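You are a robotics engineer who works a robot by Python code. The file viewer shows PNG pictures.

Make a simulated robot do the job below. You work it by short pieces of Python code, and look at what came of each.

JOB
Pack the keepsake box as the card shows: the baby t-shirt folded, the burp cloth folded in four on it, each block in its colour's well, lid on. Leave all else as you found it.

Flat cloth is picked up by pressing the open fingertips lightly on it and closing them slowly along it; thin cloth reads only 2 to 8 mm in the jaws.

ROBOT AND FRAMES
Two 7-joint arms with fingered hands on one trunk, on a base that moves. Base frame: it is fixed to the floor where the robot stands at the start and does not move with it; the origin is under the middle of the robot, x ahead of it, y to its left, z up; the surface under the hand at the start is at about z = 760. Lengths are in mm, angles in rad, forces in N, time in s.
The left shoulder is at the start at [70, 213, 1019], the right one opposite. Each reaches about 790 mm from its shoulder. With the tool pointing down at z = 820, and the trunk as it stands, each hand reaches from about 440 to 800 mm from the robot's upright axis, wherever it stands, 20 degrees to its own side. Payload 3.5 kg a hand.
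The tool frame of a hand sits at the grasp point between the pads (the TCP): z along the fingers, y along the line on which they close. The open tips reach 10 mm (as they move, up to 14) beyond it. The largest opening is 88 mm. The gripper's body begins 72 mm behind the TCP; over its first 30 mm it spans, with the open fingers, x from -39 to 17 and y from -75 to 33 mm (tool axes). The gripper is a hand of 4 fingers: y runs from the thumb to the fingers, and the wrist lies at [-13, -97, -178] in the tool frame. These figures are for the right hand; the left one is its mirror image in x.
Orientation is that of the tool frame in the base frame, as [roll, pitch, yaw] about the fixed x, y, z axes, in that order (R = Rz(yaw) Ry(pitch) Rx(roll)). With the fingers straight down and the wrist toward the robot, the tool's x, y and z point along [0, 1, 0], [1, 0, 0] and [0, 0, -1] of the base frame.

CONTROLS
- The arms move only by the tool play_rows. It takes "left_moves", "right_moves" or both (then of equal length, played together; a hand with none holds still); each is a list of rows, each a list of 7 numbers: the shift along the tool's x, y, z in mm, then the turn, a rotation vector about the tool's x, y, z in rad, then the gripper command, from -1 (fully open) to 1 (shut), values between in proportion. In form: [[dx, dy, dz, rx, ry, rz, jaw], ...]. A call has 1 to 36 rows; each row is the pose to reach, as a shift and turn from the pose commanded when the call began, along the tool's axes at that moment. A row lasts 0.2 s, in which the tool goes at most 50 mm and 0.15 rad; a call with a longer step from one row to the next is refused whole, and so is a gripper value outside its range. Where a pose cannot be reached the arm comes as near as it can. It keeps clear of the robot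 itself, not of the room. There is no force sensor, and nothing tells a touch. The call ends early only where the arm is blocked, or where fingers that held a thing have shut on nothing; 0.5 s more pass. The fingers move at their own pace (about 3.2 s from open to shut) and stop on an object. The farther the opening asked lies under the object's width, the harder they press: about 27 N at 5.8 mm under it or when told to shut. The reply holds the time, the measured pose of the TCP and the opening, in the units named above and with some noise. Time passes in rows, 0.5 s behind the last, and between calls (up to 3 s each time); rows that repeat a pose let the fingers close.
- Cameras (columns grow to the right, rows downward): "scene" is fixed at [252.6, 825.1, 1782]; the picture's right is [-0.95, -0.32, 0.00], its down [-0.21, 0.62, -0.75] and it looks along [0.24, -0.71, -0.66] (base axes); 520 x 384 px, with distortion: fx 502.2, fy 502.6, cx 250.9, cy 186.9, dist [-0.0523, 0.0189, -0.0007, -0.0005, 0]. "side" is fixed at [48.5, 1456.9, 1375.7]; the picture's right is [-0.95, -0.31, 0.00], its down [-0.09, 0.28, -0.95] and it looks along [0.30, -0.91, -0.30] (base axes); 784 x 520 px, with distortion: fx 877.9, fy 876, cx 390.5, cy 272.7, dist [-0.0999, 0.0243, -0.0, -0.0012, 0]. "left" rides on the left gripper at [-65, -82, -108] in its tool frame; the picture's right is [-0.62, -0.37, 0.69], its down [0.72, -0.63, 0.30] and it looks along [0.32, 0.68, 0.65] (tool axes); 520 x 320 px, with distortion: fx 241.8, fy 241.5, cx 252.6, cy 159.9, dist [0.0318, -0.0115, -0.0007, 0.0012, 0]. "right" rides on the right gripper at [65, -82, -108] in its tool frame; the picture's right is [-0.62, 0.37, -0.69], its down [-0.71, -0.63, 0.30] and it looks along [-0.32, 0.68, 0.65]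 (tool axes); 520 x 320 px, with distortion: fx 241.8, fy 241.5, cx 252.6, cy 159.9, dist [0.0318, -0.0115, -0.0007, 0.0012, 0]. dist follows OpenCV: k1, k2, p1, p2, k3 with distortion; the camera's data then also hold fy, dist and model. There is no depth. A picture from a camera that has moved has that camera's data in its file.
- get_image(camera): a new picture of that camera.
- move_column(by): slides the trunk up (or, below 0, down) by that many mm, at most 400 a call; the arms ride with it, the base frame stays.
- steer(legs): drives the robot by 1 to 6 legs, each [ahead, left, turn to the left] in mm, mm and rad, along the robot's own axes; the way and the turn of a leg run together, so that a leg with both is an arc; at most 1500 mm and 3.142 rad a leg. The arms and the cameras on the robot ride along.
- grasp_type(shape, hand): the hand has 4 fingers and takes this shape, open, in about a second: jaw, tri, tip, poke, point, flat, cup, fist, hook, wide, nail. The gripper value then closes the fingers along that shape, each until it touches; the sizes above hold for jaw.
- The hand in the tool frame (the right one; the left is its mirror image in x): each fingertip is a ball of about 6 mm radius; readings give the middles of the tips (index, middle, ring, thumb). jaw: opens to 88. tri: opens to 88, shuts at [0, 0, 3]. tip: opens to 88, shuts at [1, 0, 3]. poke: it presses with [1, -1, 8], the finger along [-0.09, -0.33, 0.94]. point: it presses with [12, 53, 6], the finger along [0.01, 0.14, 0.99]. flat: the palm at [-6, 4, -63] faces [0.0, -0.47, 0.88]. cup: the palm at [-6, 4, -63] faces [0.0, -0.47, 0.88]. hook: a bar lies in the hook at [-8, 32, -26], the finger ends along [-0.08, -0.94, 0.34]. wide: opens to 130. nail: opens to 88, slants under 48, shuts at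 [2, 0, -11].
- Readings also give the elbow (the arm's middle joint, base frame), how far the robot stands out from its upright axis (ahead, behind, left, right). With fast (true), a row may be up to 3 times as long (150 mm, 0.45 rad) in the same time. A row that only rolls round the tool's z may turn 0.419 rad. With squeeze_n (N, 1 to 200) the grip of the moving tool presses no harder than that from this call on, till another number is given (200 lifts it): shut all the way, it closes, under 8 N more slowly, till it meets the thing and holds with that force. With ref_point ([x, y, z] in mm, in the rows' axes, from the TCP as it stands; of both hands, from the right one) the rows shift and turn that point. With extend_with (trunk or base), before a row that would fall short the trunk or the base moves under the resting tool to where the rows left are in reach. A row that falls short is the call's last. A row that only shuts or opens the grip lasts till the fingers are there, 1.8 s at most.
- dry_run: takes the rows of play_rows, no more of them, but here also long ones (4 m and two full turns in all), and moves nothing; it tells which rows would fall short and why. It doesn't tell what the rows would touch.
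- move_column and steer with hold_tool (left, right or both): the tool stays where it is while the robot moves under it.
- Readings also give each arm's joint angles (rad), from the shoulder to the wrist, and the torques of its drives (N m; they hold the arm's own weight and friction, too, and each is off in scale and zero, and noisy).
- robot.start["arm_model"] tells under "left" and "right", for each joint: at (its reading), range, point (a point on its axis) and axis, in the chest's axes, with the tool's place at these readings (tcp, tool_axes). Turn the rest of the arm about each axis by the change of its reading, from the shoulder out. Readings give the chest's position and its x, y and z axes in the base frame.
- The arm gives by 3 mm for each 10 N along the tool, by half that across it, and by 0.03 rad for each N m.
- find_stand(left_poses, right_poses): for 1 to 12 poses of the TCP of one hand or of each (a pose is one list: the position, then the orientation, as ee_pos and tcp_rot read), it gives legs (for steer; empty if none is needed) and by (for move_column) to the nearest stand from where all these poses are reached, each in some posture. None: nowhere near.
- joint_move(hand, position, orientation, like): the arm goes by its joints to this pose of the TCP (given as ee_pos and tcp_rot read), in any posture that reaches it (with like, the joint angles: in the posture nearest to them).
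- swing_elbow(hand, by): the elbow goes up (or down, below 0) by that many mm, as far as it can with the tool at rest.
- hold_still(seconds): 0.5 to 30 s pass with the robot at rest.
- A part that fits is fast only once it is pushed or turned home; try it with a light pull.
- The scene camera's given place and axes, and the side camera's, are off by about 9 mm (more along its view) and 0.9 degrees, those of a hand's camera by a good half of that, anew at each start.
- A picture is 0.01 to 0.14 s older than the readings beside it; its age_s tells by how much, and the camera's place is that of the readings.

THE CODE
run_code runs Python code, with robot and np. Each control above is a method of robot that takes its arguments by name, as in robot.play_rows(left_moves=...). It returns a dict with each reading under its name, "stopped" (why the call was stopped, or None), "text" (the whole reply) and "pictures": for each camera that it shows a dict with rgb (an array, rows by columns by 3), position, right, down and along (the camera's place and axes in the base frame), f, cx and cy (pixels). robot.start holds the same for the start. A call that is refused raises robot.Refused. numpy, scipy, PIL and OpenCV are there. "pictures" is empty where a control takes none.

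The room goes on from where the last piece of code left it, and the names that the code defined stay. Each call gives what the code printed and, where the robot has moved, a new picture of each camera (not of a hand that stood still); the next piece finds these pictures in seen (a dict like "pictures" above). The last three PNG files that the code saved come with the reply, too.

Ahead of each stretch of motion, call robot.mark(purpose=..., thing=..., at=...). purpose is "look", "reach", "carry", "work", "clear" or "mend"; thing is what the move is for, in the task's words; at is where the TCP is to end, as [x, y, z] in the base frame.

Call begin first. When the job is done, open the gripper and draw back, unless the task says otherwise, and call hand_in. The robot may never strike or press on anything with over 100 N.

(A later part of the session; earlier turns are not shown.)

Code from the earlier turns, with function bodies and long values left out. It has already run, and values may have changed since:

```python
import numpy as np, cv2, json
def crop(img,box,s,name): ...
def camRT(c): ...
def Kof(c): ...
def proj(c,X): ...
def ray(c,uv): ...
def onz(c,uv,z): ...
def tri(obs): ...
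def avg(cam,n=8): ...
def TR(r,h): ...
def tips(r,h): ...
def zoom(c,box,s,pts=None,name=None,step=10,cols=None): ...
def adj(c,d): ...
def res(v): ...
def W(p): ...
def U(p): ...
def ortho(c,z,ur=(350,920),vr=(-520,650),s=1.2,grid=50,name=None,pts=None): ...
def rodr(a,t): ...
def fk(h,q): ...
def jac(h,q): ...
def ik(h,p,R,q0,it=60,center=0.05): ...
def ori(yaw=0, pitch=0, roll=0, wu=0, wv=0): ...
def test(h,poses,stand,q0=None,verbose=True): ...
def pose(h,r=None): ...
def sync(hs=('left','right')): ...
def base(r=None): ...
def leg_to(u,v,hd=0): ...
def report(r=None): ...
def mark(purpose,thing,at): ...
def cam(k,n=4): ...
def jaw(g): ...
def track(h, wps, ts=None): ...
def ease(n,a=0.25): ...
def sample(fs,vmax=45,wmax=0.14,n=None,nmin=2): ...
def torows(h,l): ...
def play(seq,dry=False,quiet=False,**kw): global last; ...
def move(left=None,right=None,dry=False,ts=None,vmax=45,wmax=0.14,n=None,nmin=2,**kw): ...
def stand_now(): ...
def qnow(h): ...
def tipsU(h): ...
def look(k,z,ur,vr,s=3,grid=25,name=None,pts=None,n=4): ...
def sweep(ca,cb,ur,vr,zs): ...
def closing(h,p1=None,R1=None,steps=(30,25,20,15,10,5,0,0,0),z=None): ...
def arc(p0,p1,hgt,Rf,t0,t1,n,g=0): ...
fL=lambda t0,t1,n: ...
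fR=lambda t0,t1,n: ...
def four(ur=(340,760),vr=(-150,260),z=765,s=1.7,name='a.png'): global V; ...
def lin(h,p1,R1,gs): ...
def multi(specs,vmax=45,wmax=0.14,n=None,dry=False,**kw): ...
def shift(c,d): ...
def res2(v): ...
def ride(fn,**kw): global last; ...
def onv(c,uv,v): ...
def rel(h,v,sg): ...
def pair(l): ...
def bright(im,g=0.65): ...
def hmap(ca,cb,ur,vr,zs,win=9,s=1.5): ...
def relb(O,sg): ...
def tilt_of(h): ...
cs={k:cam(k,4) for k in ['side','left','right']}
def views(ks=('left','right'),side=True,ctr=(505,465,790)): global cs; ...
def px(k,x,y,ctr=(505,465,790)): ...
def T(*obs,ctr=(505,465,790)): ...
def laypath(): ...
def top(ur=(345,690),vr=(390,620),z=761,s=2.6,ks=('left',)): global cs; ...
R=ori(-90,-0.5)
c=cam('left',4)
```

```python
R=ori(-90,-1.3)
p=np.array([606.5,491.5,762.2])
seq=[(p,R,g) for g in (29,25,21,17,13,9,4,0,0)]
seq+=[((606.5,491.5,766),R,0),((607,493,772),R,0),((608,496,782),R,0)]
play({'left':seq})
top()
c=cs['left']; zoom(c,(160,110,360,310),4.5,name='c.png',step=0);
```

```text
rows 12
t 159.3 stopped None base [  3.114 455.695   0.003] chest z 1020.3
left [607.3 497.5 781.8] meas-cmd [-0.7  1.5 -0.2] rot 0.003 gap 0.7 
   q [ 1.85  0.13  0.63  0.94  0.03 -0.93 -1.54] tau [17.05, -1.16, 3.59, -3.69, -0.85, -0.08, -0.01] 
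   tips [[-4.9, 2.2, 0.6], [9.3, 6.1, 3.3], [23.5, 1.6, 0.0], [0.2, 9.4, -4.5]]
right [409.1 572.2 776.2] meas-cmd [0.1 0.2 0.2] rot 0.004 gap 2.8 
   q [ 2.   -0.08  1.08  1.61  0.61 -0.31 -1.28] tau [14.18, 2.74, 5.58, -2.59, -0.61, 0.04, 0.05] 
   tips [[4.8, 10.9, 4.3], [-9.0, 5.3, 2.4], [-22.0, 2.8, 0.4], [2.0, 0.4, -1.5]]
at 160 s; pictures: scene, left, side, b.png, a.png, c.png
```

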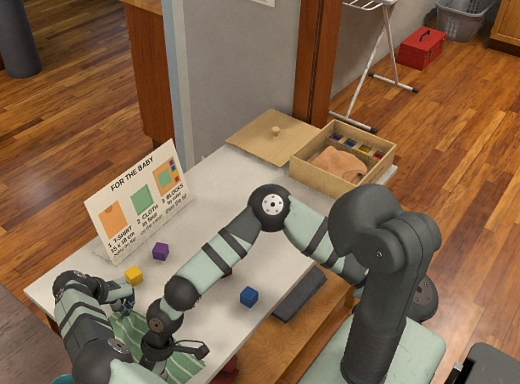

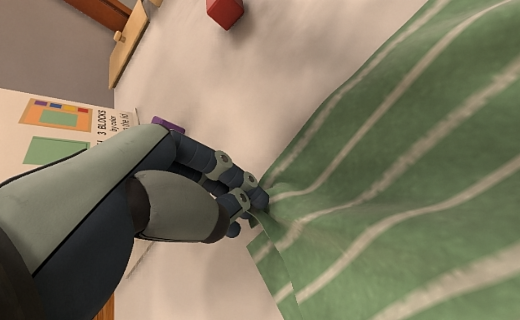

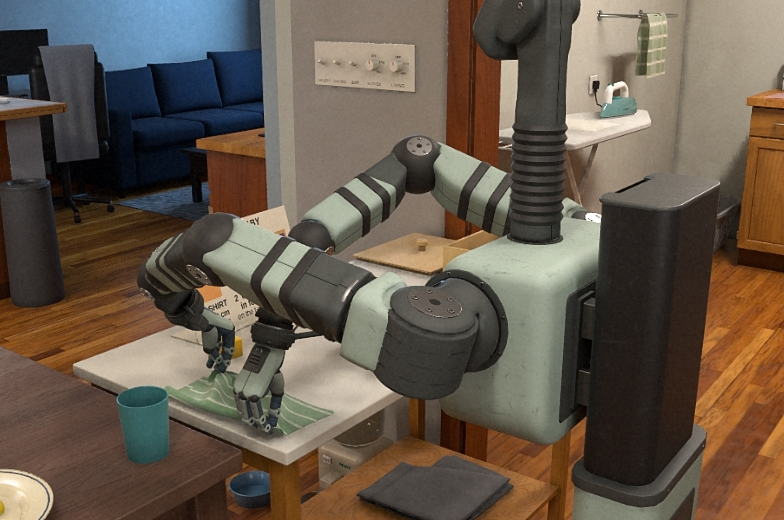

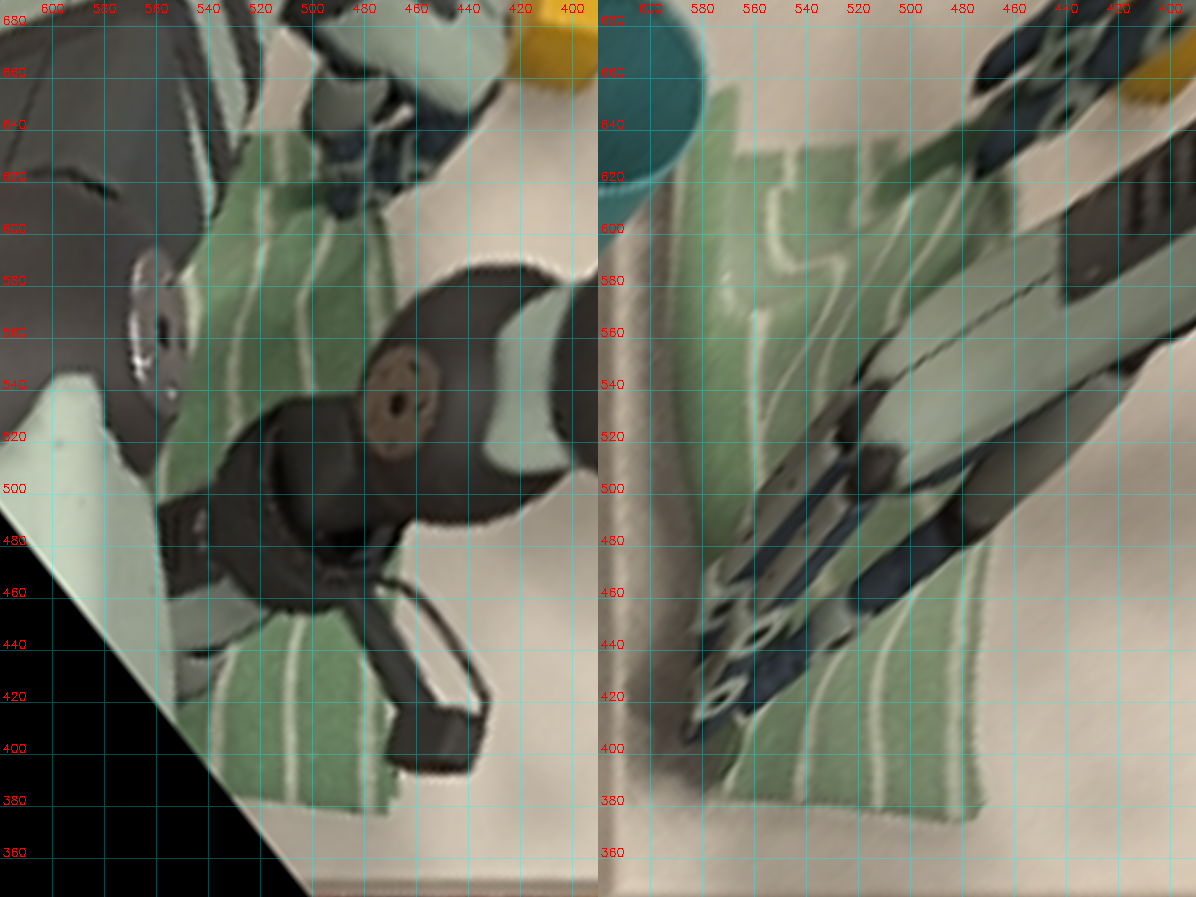

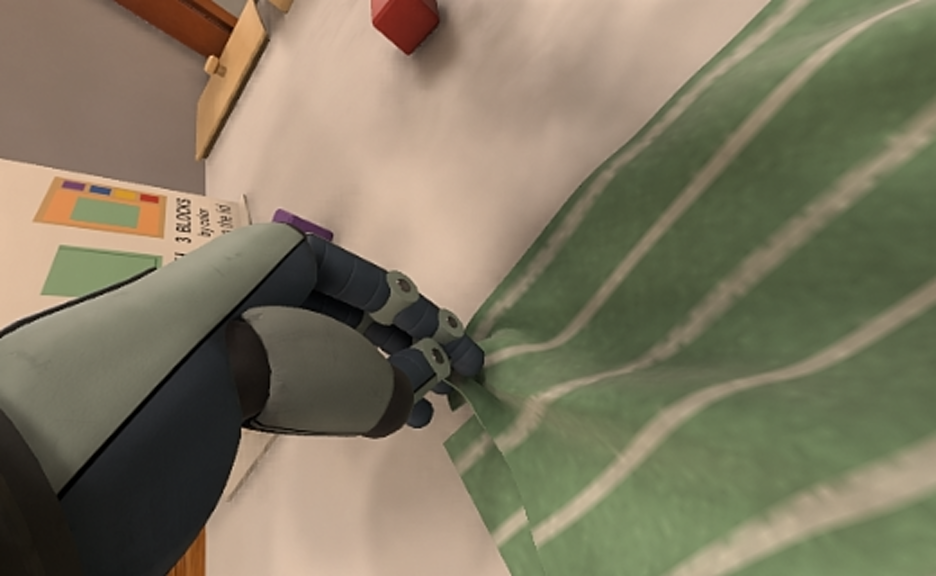

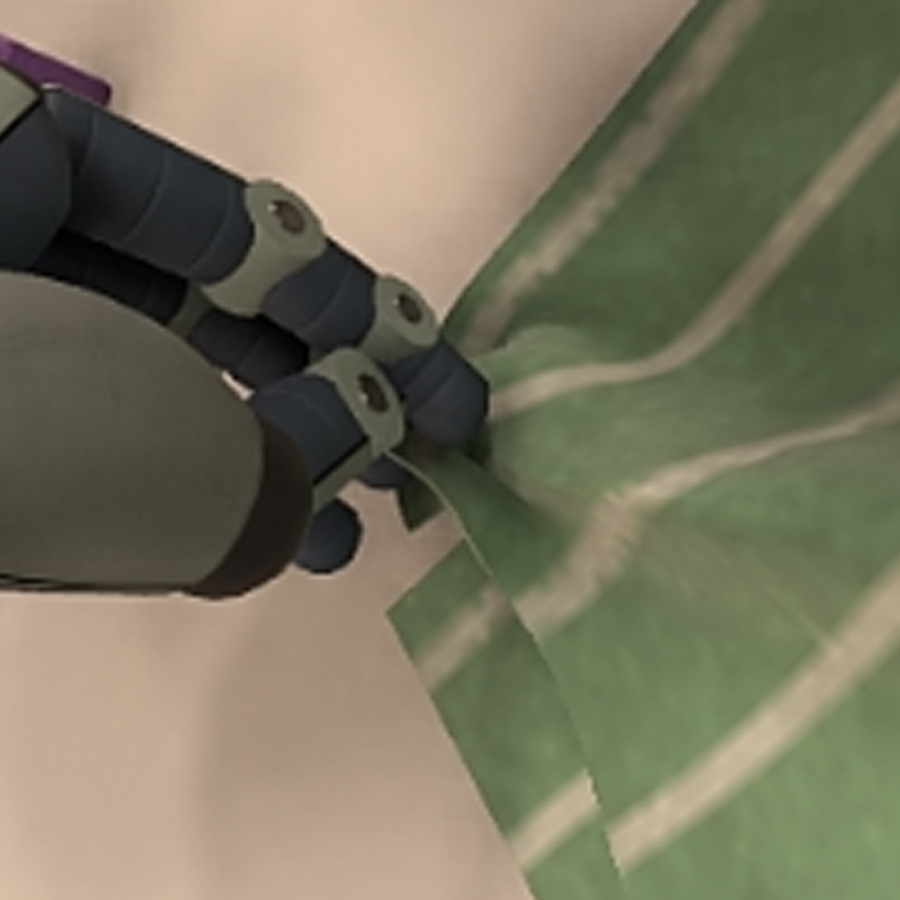

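```python
mark('mend','burp cloth',(619,547,780))
R=ori(-90,-1.3)
seq=[((610,503,800),R,0),((613,518,820),R,0),((616,540,830),R,0),((618,560,826),R,0),((619,564,810),R,0),((619,557,793),R,0),((619,549,781),R,0)]
play({'left':seq})
top()
ortho(cs['left'],758,(540,670),(480,640),6,10,name='c.png',pts=[t[:2] for t in tipsU('left')]);
```

```text
rows 7
t 162.4 stopped None base [  3.02  455.663   0.003] chest z 1020.1
left [618.  549.5 781. ] meas-cmd [-1.   0.5 -0. ] rot 0.005 gap 0.5 
   q [ 1.83  0.2   0.58  0.88 -0.03 -1.01 -1.57] tau [17.35, -1.57, 3.38, -3.62, -0.76, 0.0, 0.01] 
   tips [[-6.9, 2.3, 0.6], [10.3, 2.6, 1.2], [23.5, 1.6, 0.0], [1.1, 8.3, -3.3]]
right [409.1 572.3 776.1] meas-cmd [0.1 0.3 0.1] rot 0.004 gap 2.8 
   q [ 2.   -0.08  1.08  1.61  0.61 -0.31 -1.28] tau [14.01, 2.33, 5.73, -2.42, -0.56, 0.06, 0.02] 
   tips [[4.8, 10.9, 4.3], [-9.0, 5.3, 2.4], [-22.0, 2.8, 0.4], [2.0, 0.4, -1.5]]
at 164 s; pictures: scene, left, side, b.png, a.png, c.png
```

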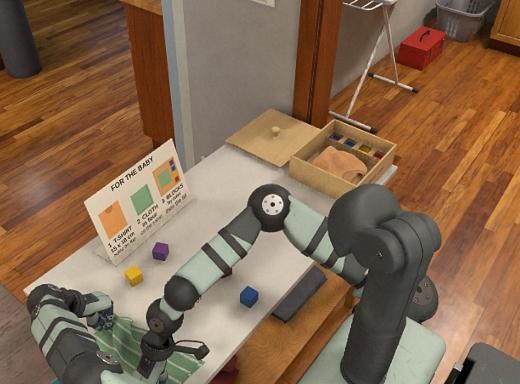

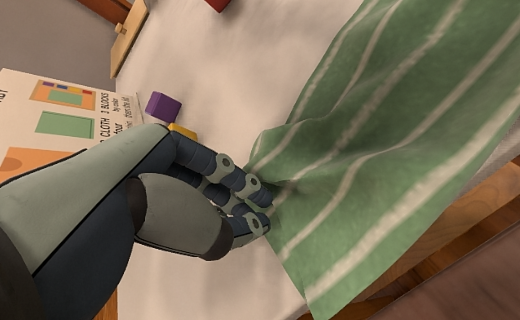

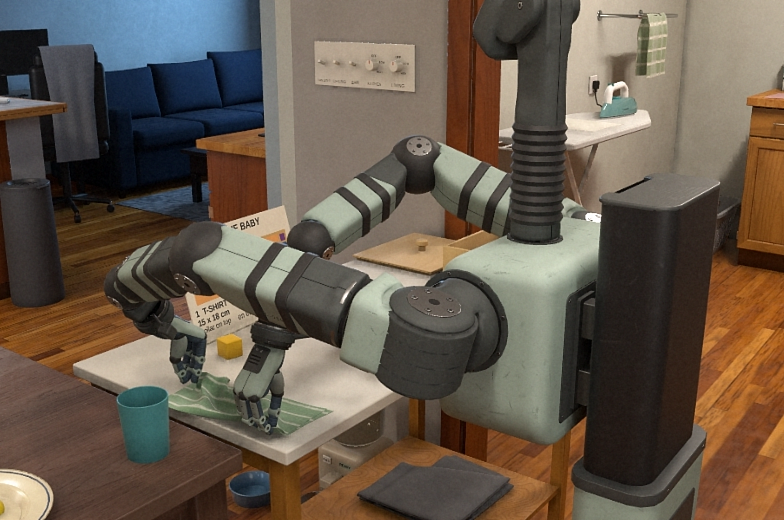

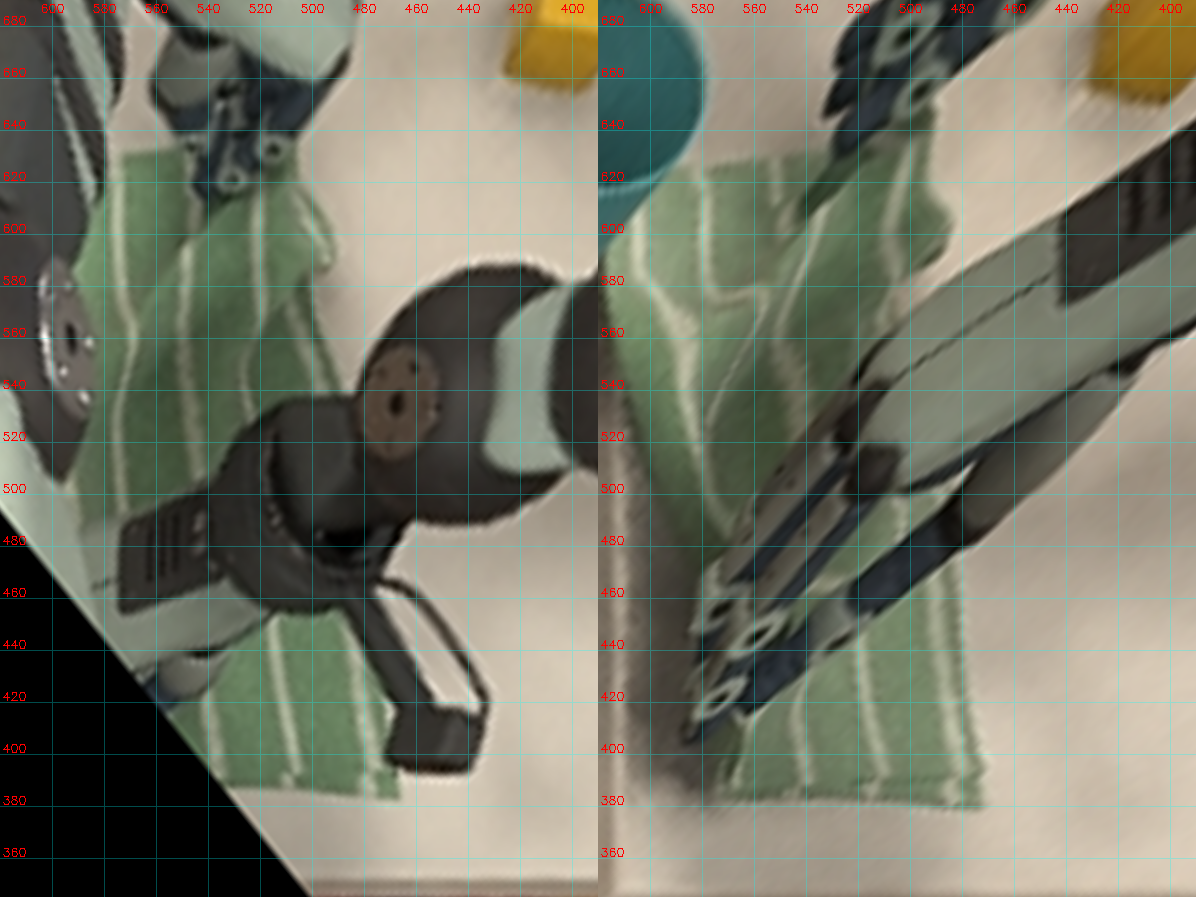

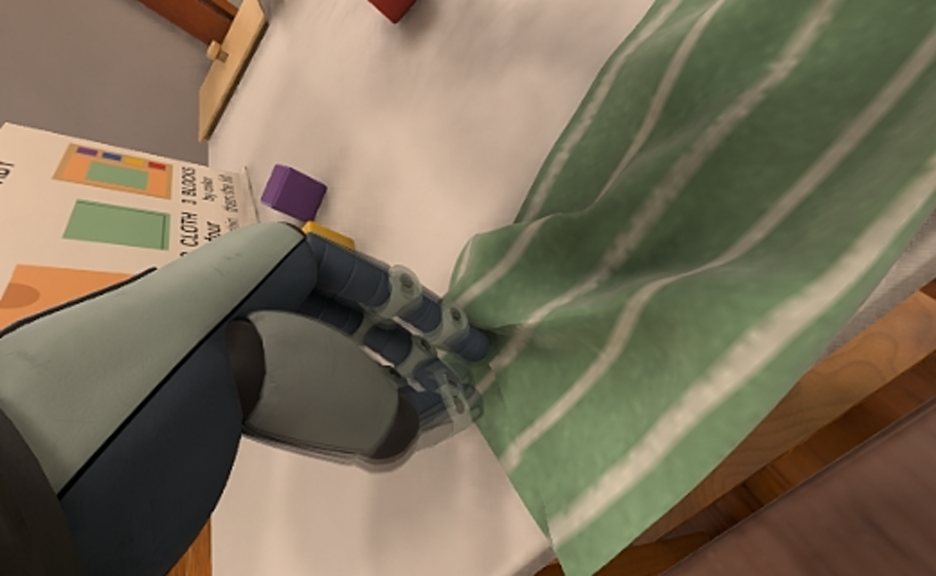

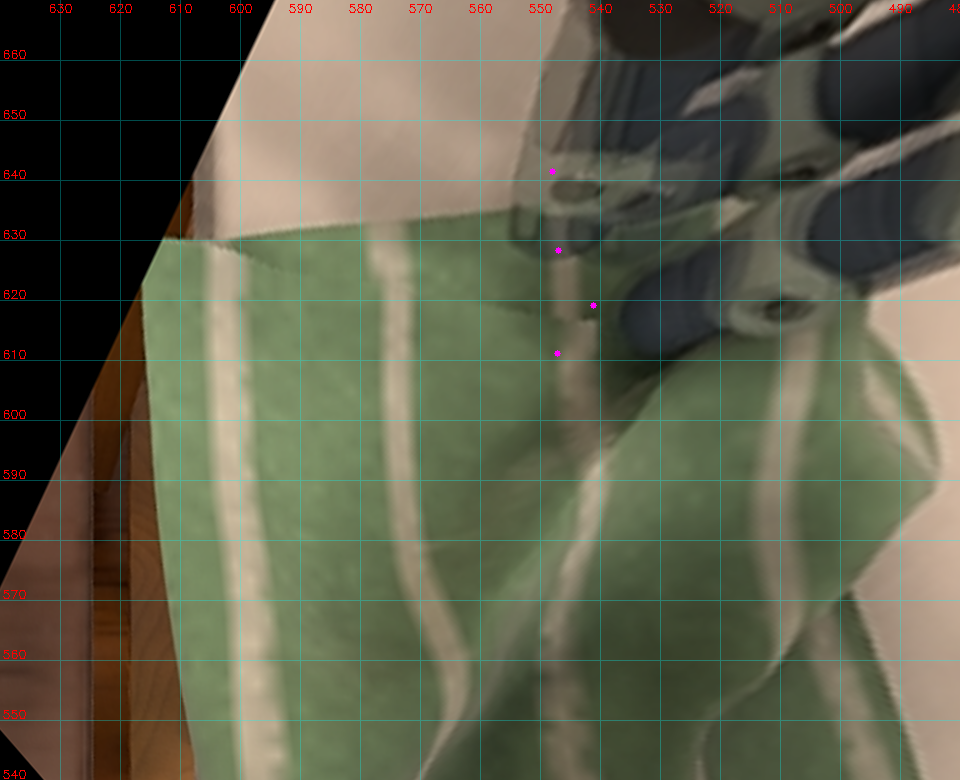

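```python
r=robot.get_image(camera='left'); print(r['text'][:1500])
top()
c=cs['left']; zoom(c,(160,110,360,310),4.5,name='c.png',step=0);
```

```text
taken
at 165 s; pictures: b.png, a.png, c.png
```

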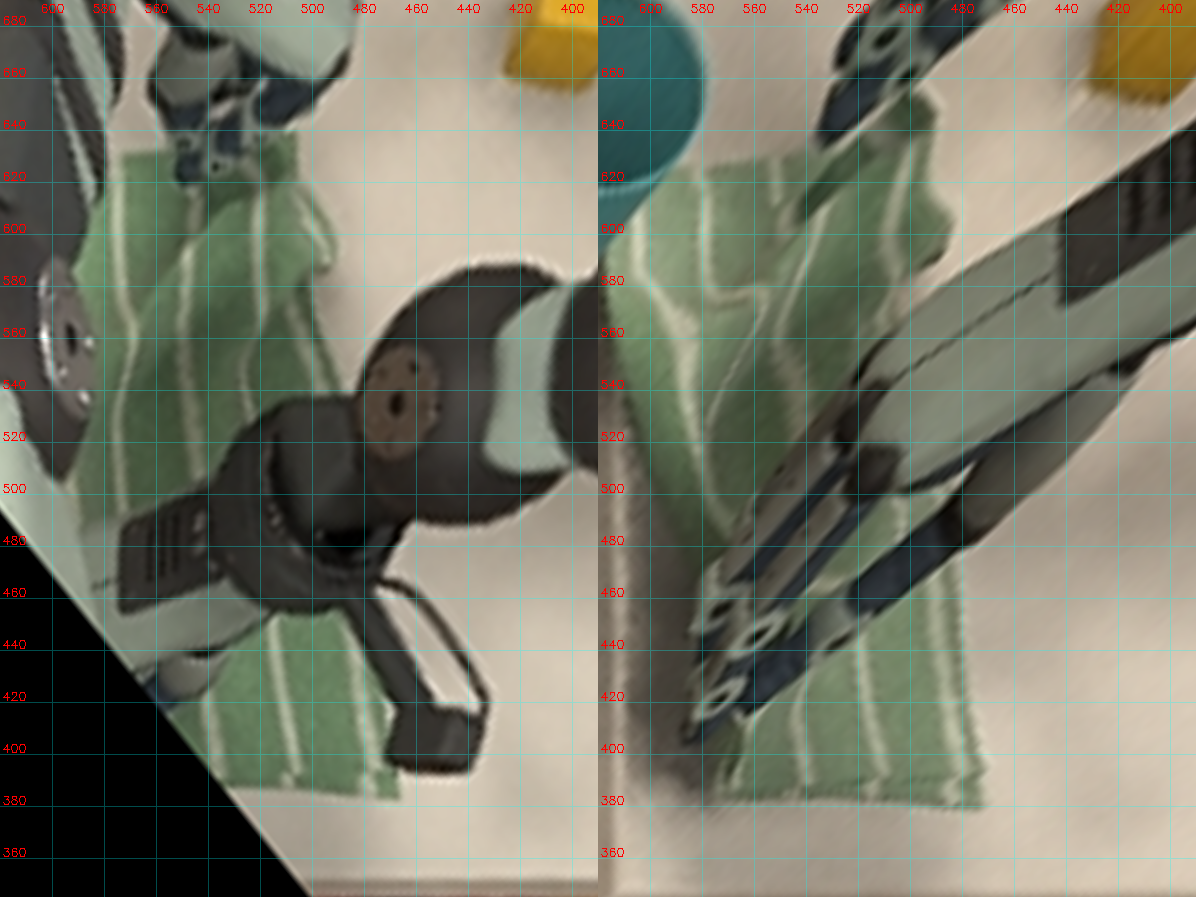

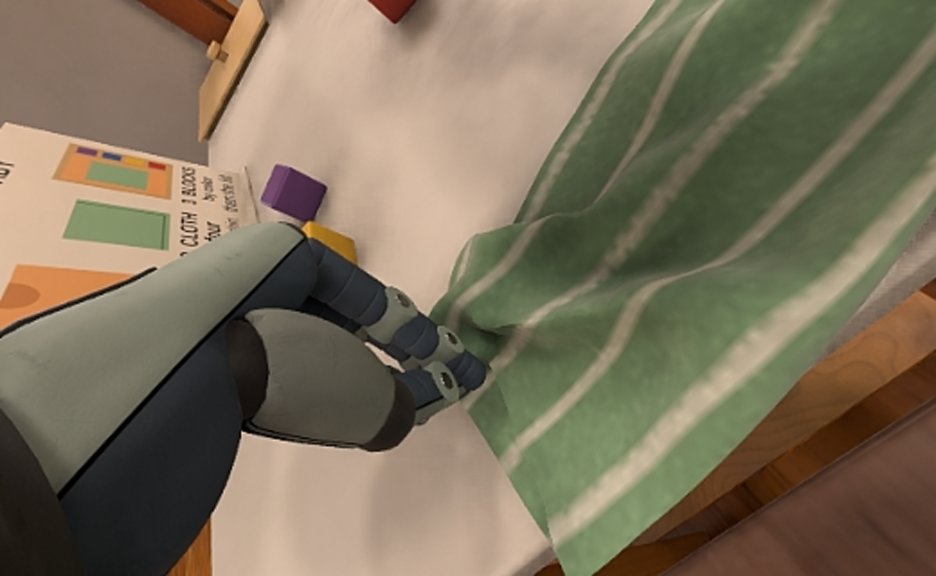

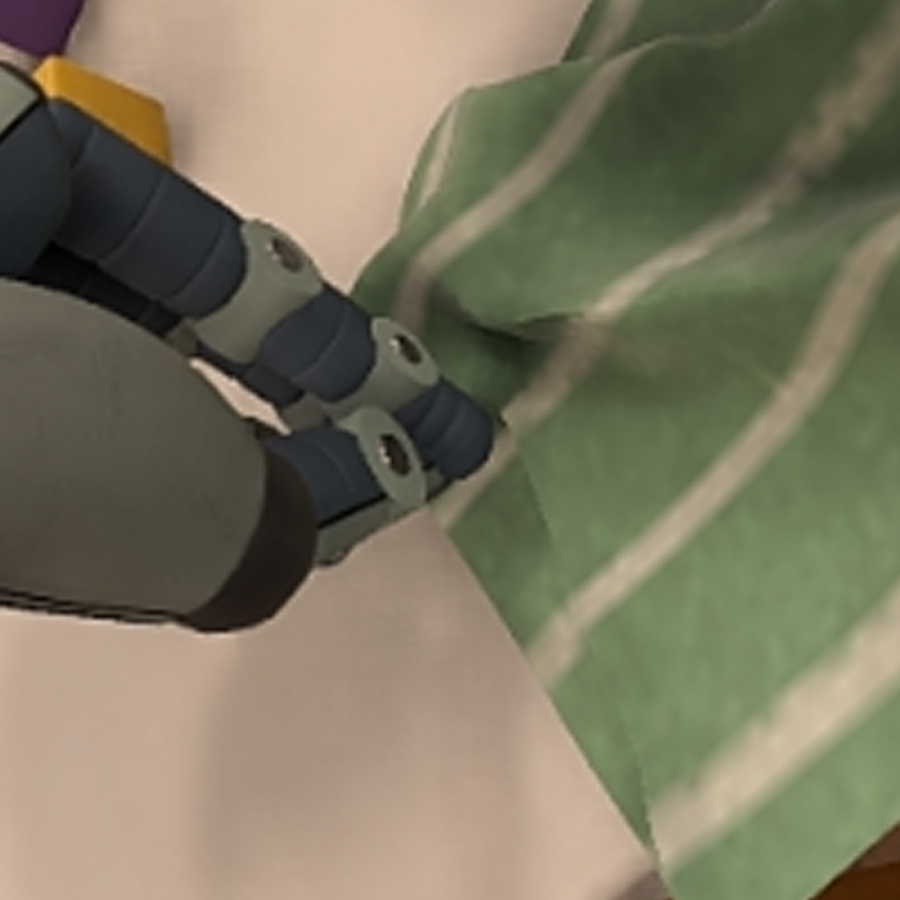

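```python
c_=(590,530,770)
cs={k:cam(k,8) for k in ['side','scene','left','right']}
def zz(k,ctr,half,s,name=None,pts=None):
    pp=proj(cs[k],W(np.array([ctr],float)))[0]
    box=(int(pp[0]-half[0]),int(pp[1]-half[1]),int(pp[0]+half[0]),int(pp[1]+half[1]))
    return zoom(cs[k],box,s,name=name,step=10,pts=None if pts is None else W(np.array(pts,float)))
zz('scene',c_,(50,40),10,'a.png'); zz('side',c_,(60,40),9,'b.png'); zoom(cs['left'],(200,20,440,260),4,name='c.png',step=20);
```

```text
at 165 s; pictures: a.png, b.png, c.png
```

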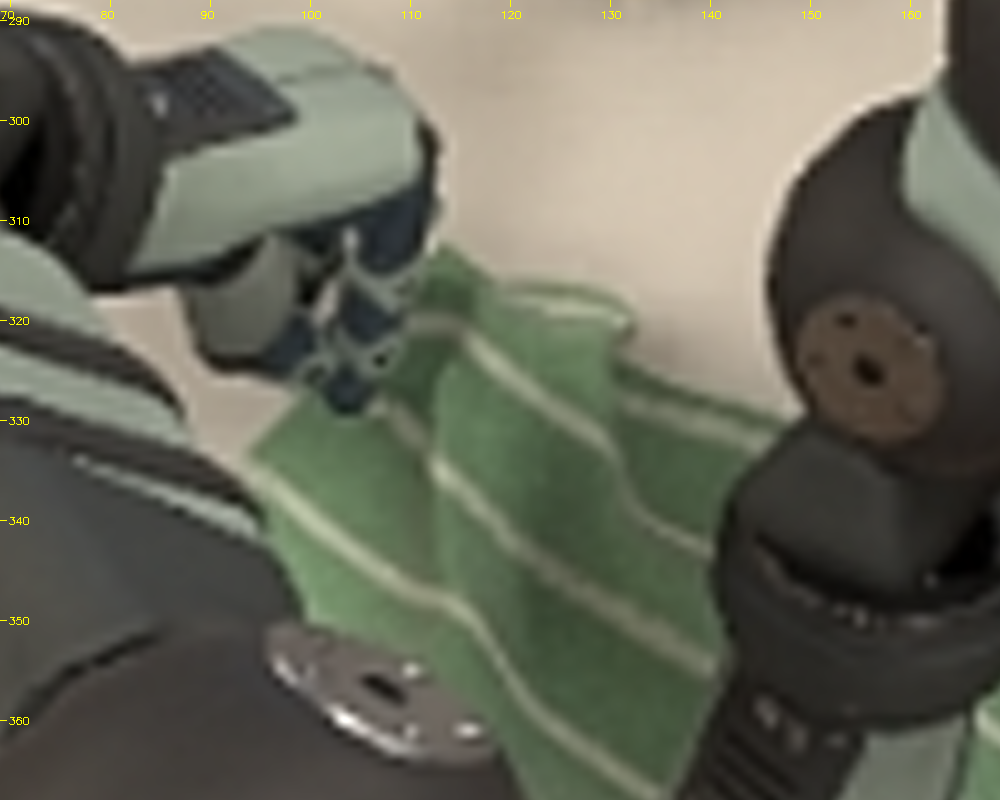

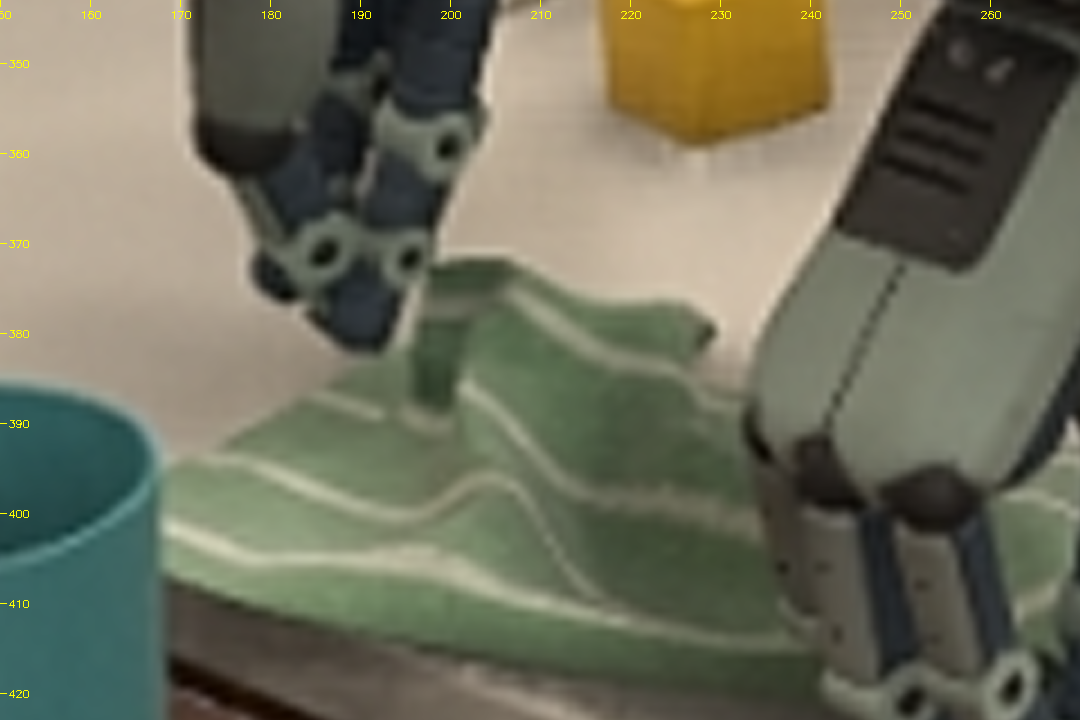

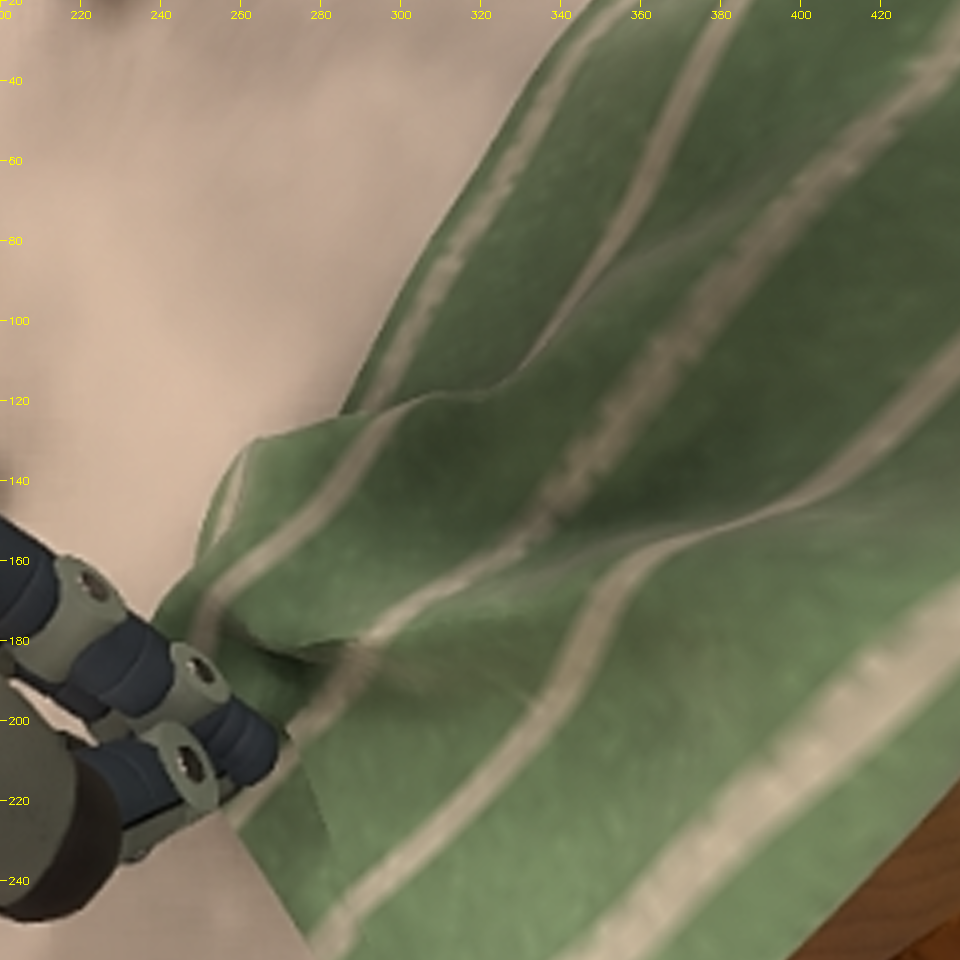

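```python
def T2(**kw):
    X,r=tri([(cs[k],uv) for k,uv in kw.items()]); print(U(X).round(1),np.round(r,1)); return U(X)
T2(scene=(115,321),side=(206.5,375),left=(253,171))
T2(scene=(110,320.5),side=(197.5,377.5))
T2(scene=(132,320),side=(229,379),left=(263,130))
T2(scene=(112.5,335),side=(201.5,385.5),left=(294,179))
T2(scene=(115,349),side=(205,396),left=(362,158))
T2(scene=(129.5,332),side=(225,384.5),left=(299,121))
T2(scene=(106.5,328),side=(195,389),left=(272,203))
T2(scene=(118.5,316.5),side=(215,376.5),left=(248,161))
print(U(onz(cs['scene'],(113.5,312.5),759)))
```

```text
[606.3 525.4 778.4] [0.6 1.  0.4]
[621.5 530.2 771.6] [0.4 0.4]
[585.8 494.2 766.2] [0.6 0.5 1. ]
[586.  553.1 775.4] [1.1 0.5 0.7]
[552.4 574.2 776. ] [0.7 1.9 1.4]
[561.2 523.9 774.4] [0.6 1.4 0.8]
[617.8 542.7 757.6] [3.  1.7 1.5]
[611.  507.  769.3] [4.8 4.1 0.8]
[639.922 505.705 759.   ]
at 165 s; pictures: none, as the robot has not moved
```

```python
mark('mend','burp cloth',(608,522,769))
R=ori(-90,0)
seq=[((616,546,792),R,10),((612,535,797),R,20),((609,524,794),R,30),((608,522,785),R,35),((608,522,775),R,35),((608,522,769),R,35)]
play({'left':seq})
cs={k:cam(k,4) for k in ['side','scene','left']}
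zz('scene',c_,(50,40),10,'a.png'); zz('side',c_,(60,40),9,'b.png'); zoom(cs['left'],(160,80,400,320),4,name='c.png',step=20);
```

```text
rows 6
t 167.0 stopped None base [  3.114 455.695   0.003] chest z 1020.1
left [606.9 522.1 768.6] meas-cmd [-1.1  0.1 -0.4] rot 0.002 gap 33.4 
   q [ 1.83  0.19  0.6   0.96 -0.04 -0.92 -1.54] tau [17.69, -0.58, 3.54, -3.37, -0.91, 0.09, -0.02] 
   tips [[-5.9, 24.3, 3.5], [10.3, 23.8, 3.9], [23.4, 24.1, 0.1], [1.0, -24.3, 2.9]]
right [409.  572.3 776. ] meas-cmd [ 0.   0.3 -0. ] rot 0.004 gap 2.8 
   q [ 2.   -0.08  1.08  1.61  0.61 -0.31 -1.28] tau [14.15, 2.58, 5.84, -2.45, -0.57, 0.07, 0.03] 
   tips [[4.8, 10.9, 4.3], [-9.0, 5.3, 2.4], [-22.0, 2.8, 0.4], [2.0, 0.4, -1.5]]
at 169 s; pictures: scene, left, side, a.png, b.png, c.png
```

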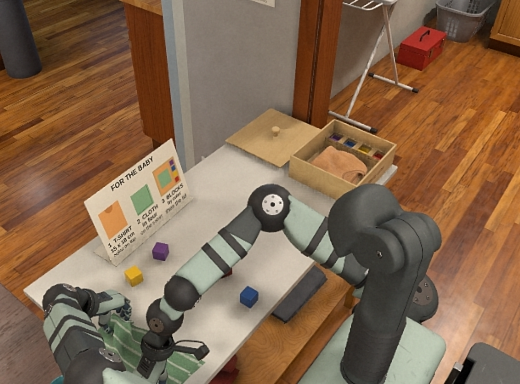

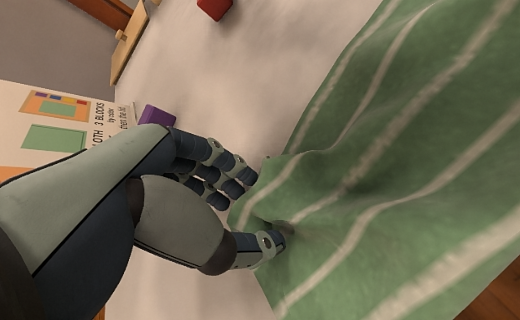

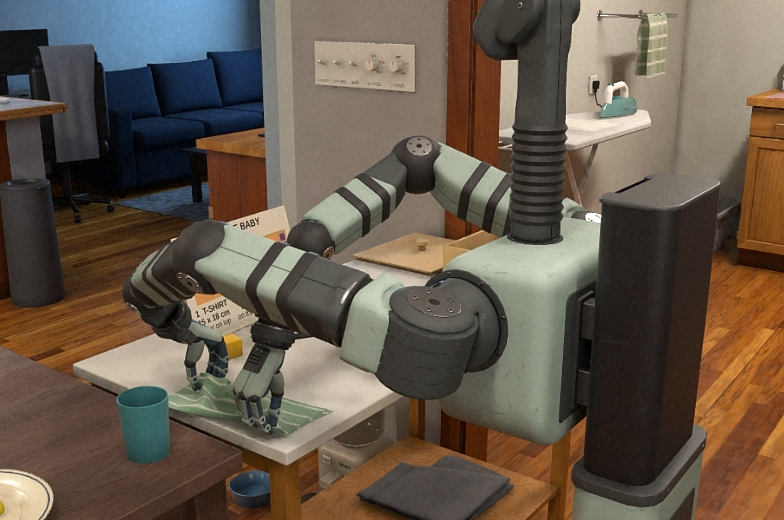

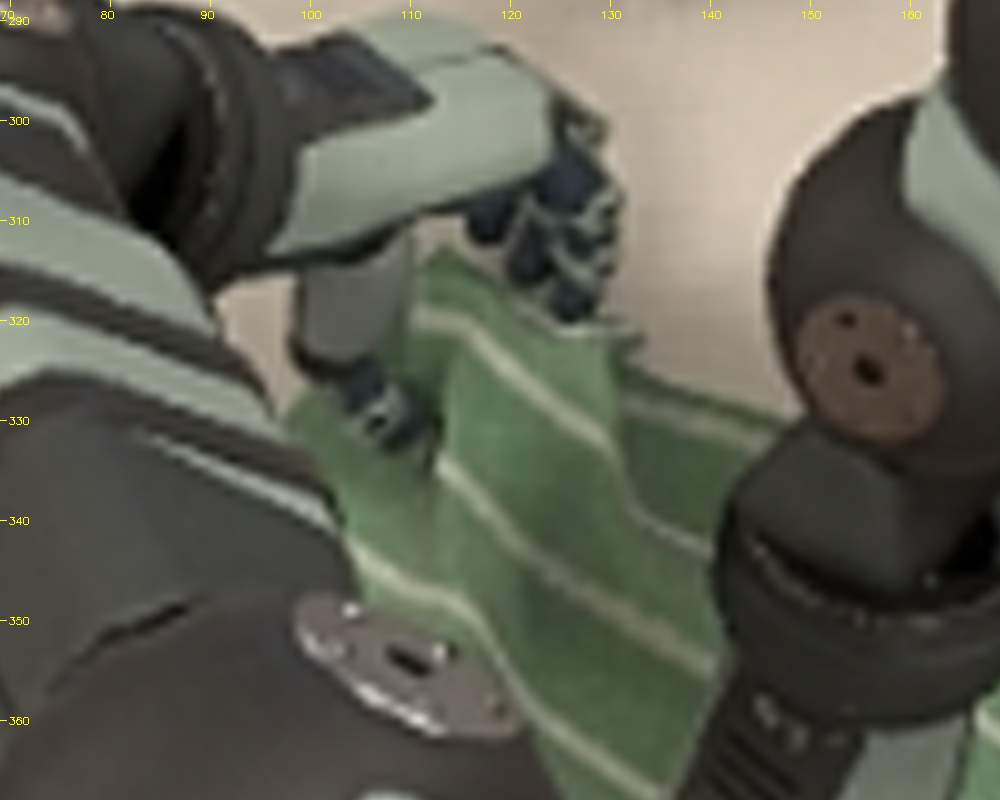

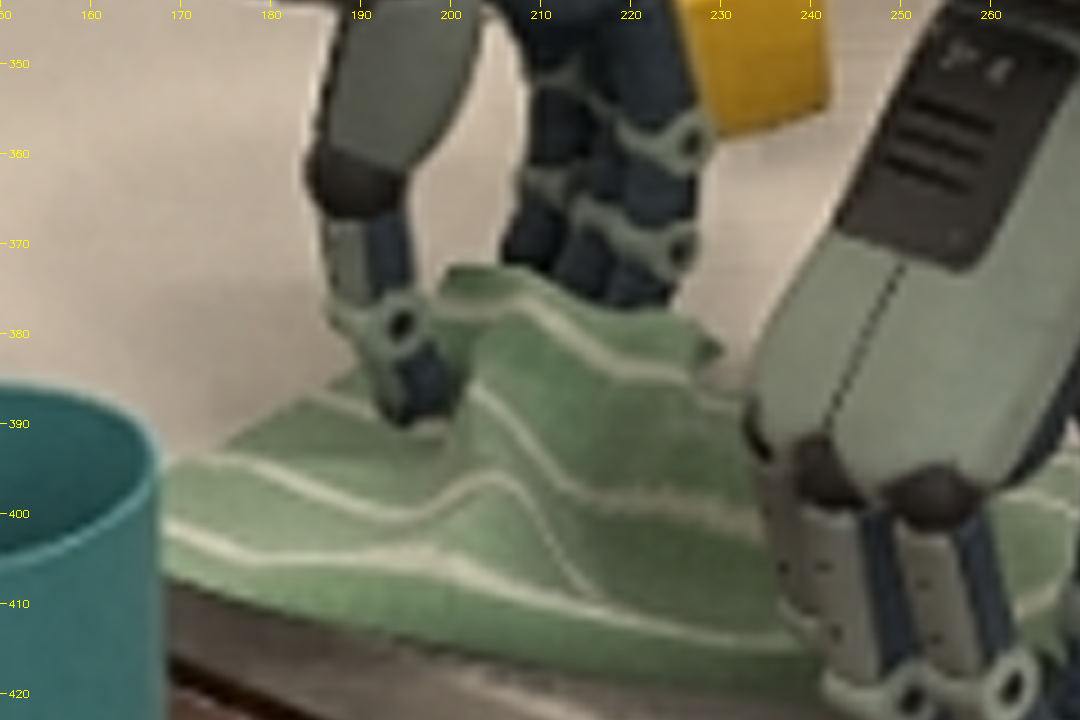

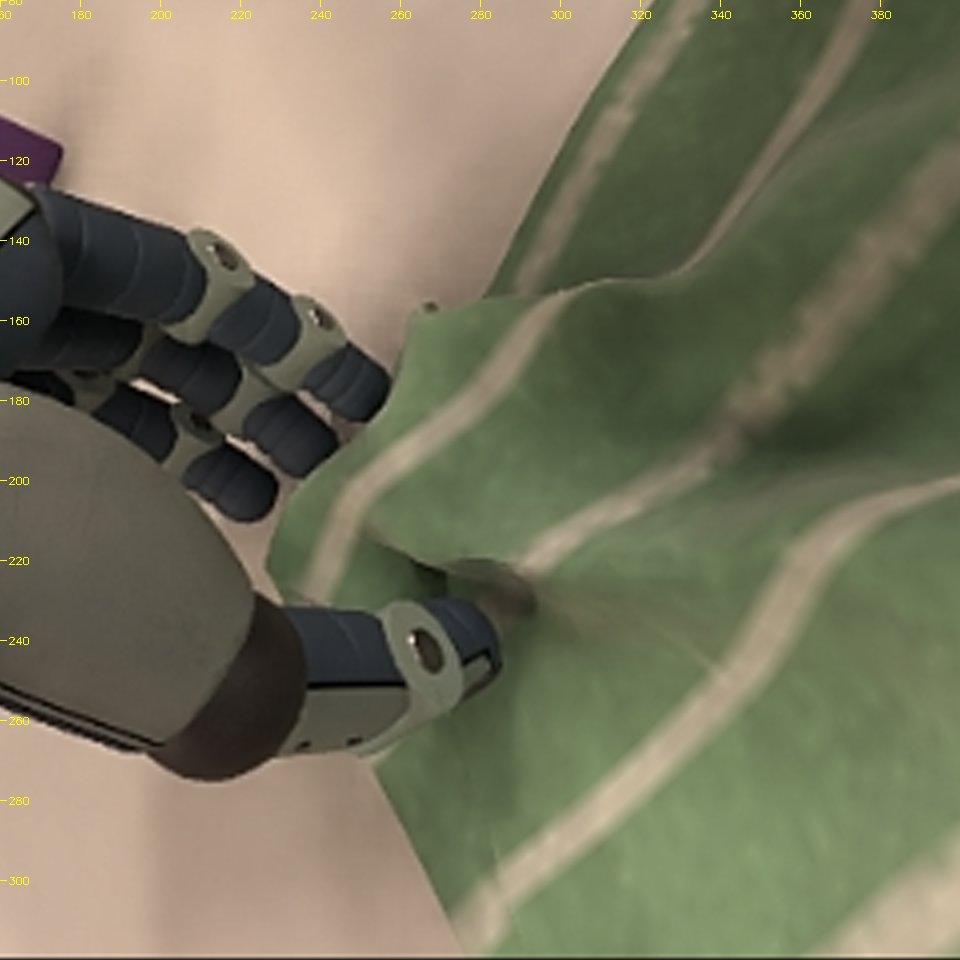

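```python
p=np.array([606.5,523,768])
seq=[(p,R,g) for g in (30,24,18,12,6,0,0,0)]
seq+=[((607,524,776),R,0),((609,528,790),R,0),((611,536,806),R,0)]
play({'left':seq},squeeze_n=14)
cs={k:cam(k,4) for k in ['side','scene','left']}
zz('scene',c_,(60,45),8,'a.png'); zz('side',(560,530,785),(90,55),6,'b.png'); zoom(cs['left'],(160,80,400,320),4,name='c.png',step=20);
```

```text
rows 11
t 175.2 stopped None base [  3.02  455.663   0.003] chest z 1020.1
left [610.7 536.7 806.7] meas-cmd [-0.3  0.7  0.7] rot 0.002 gap 5.8 
   q [ 1.91  0.22  0.59  0.98 -0.04 -0.99 -1.52] tau [17.41, -0.92, 3.55, -3.49, -0.84, -0.01, 0.01] 
   tips [[-4.9, 9.1, 4.3], [9.1, 8.4, 2.5], [23.2, 4.6, -0.6], [-1.4, -2.9, 0.1]]
right [409.1 572.4 776.1] meas-cmd [0.1 0.4 0.1] rot 0.004 gap 2.8 
   q [ 2.   -0.08  1.08  1.61  0.61 -0.31 -1.28] tau [14.02, 2.17, 5.56, -2.56, -0.56, 0.08, 0.0] 
   tips [[4.8, 10.9, 4.3], [-9.1, 3.5, 1.9], [-22.0, 2.8, 0.4], [2.0, 0.4, -1.5]]
at 175 s; pictures: scene, left, side, a.png, b.png, c.png
```

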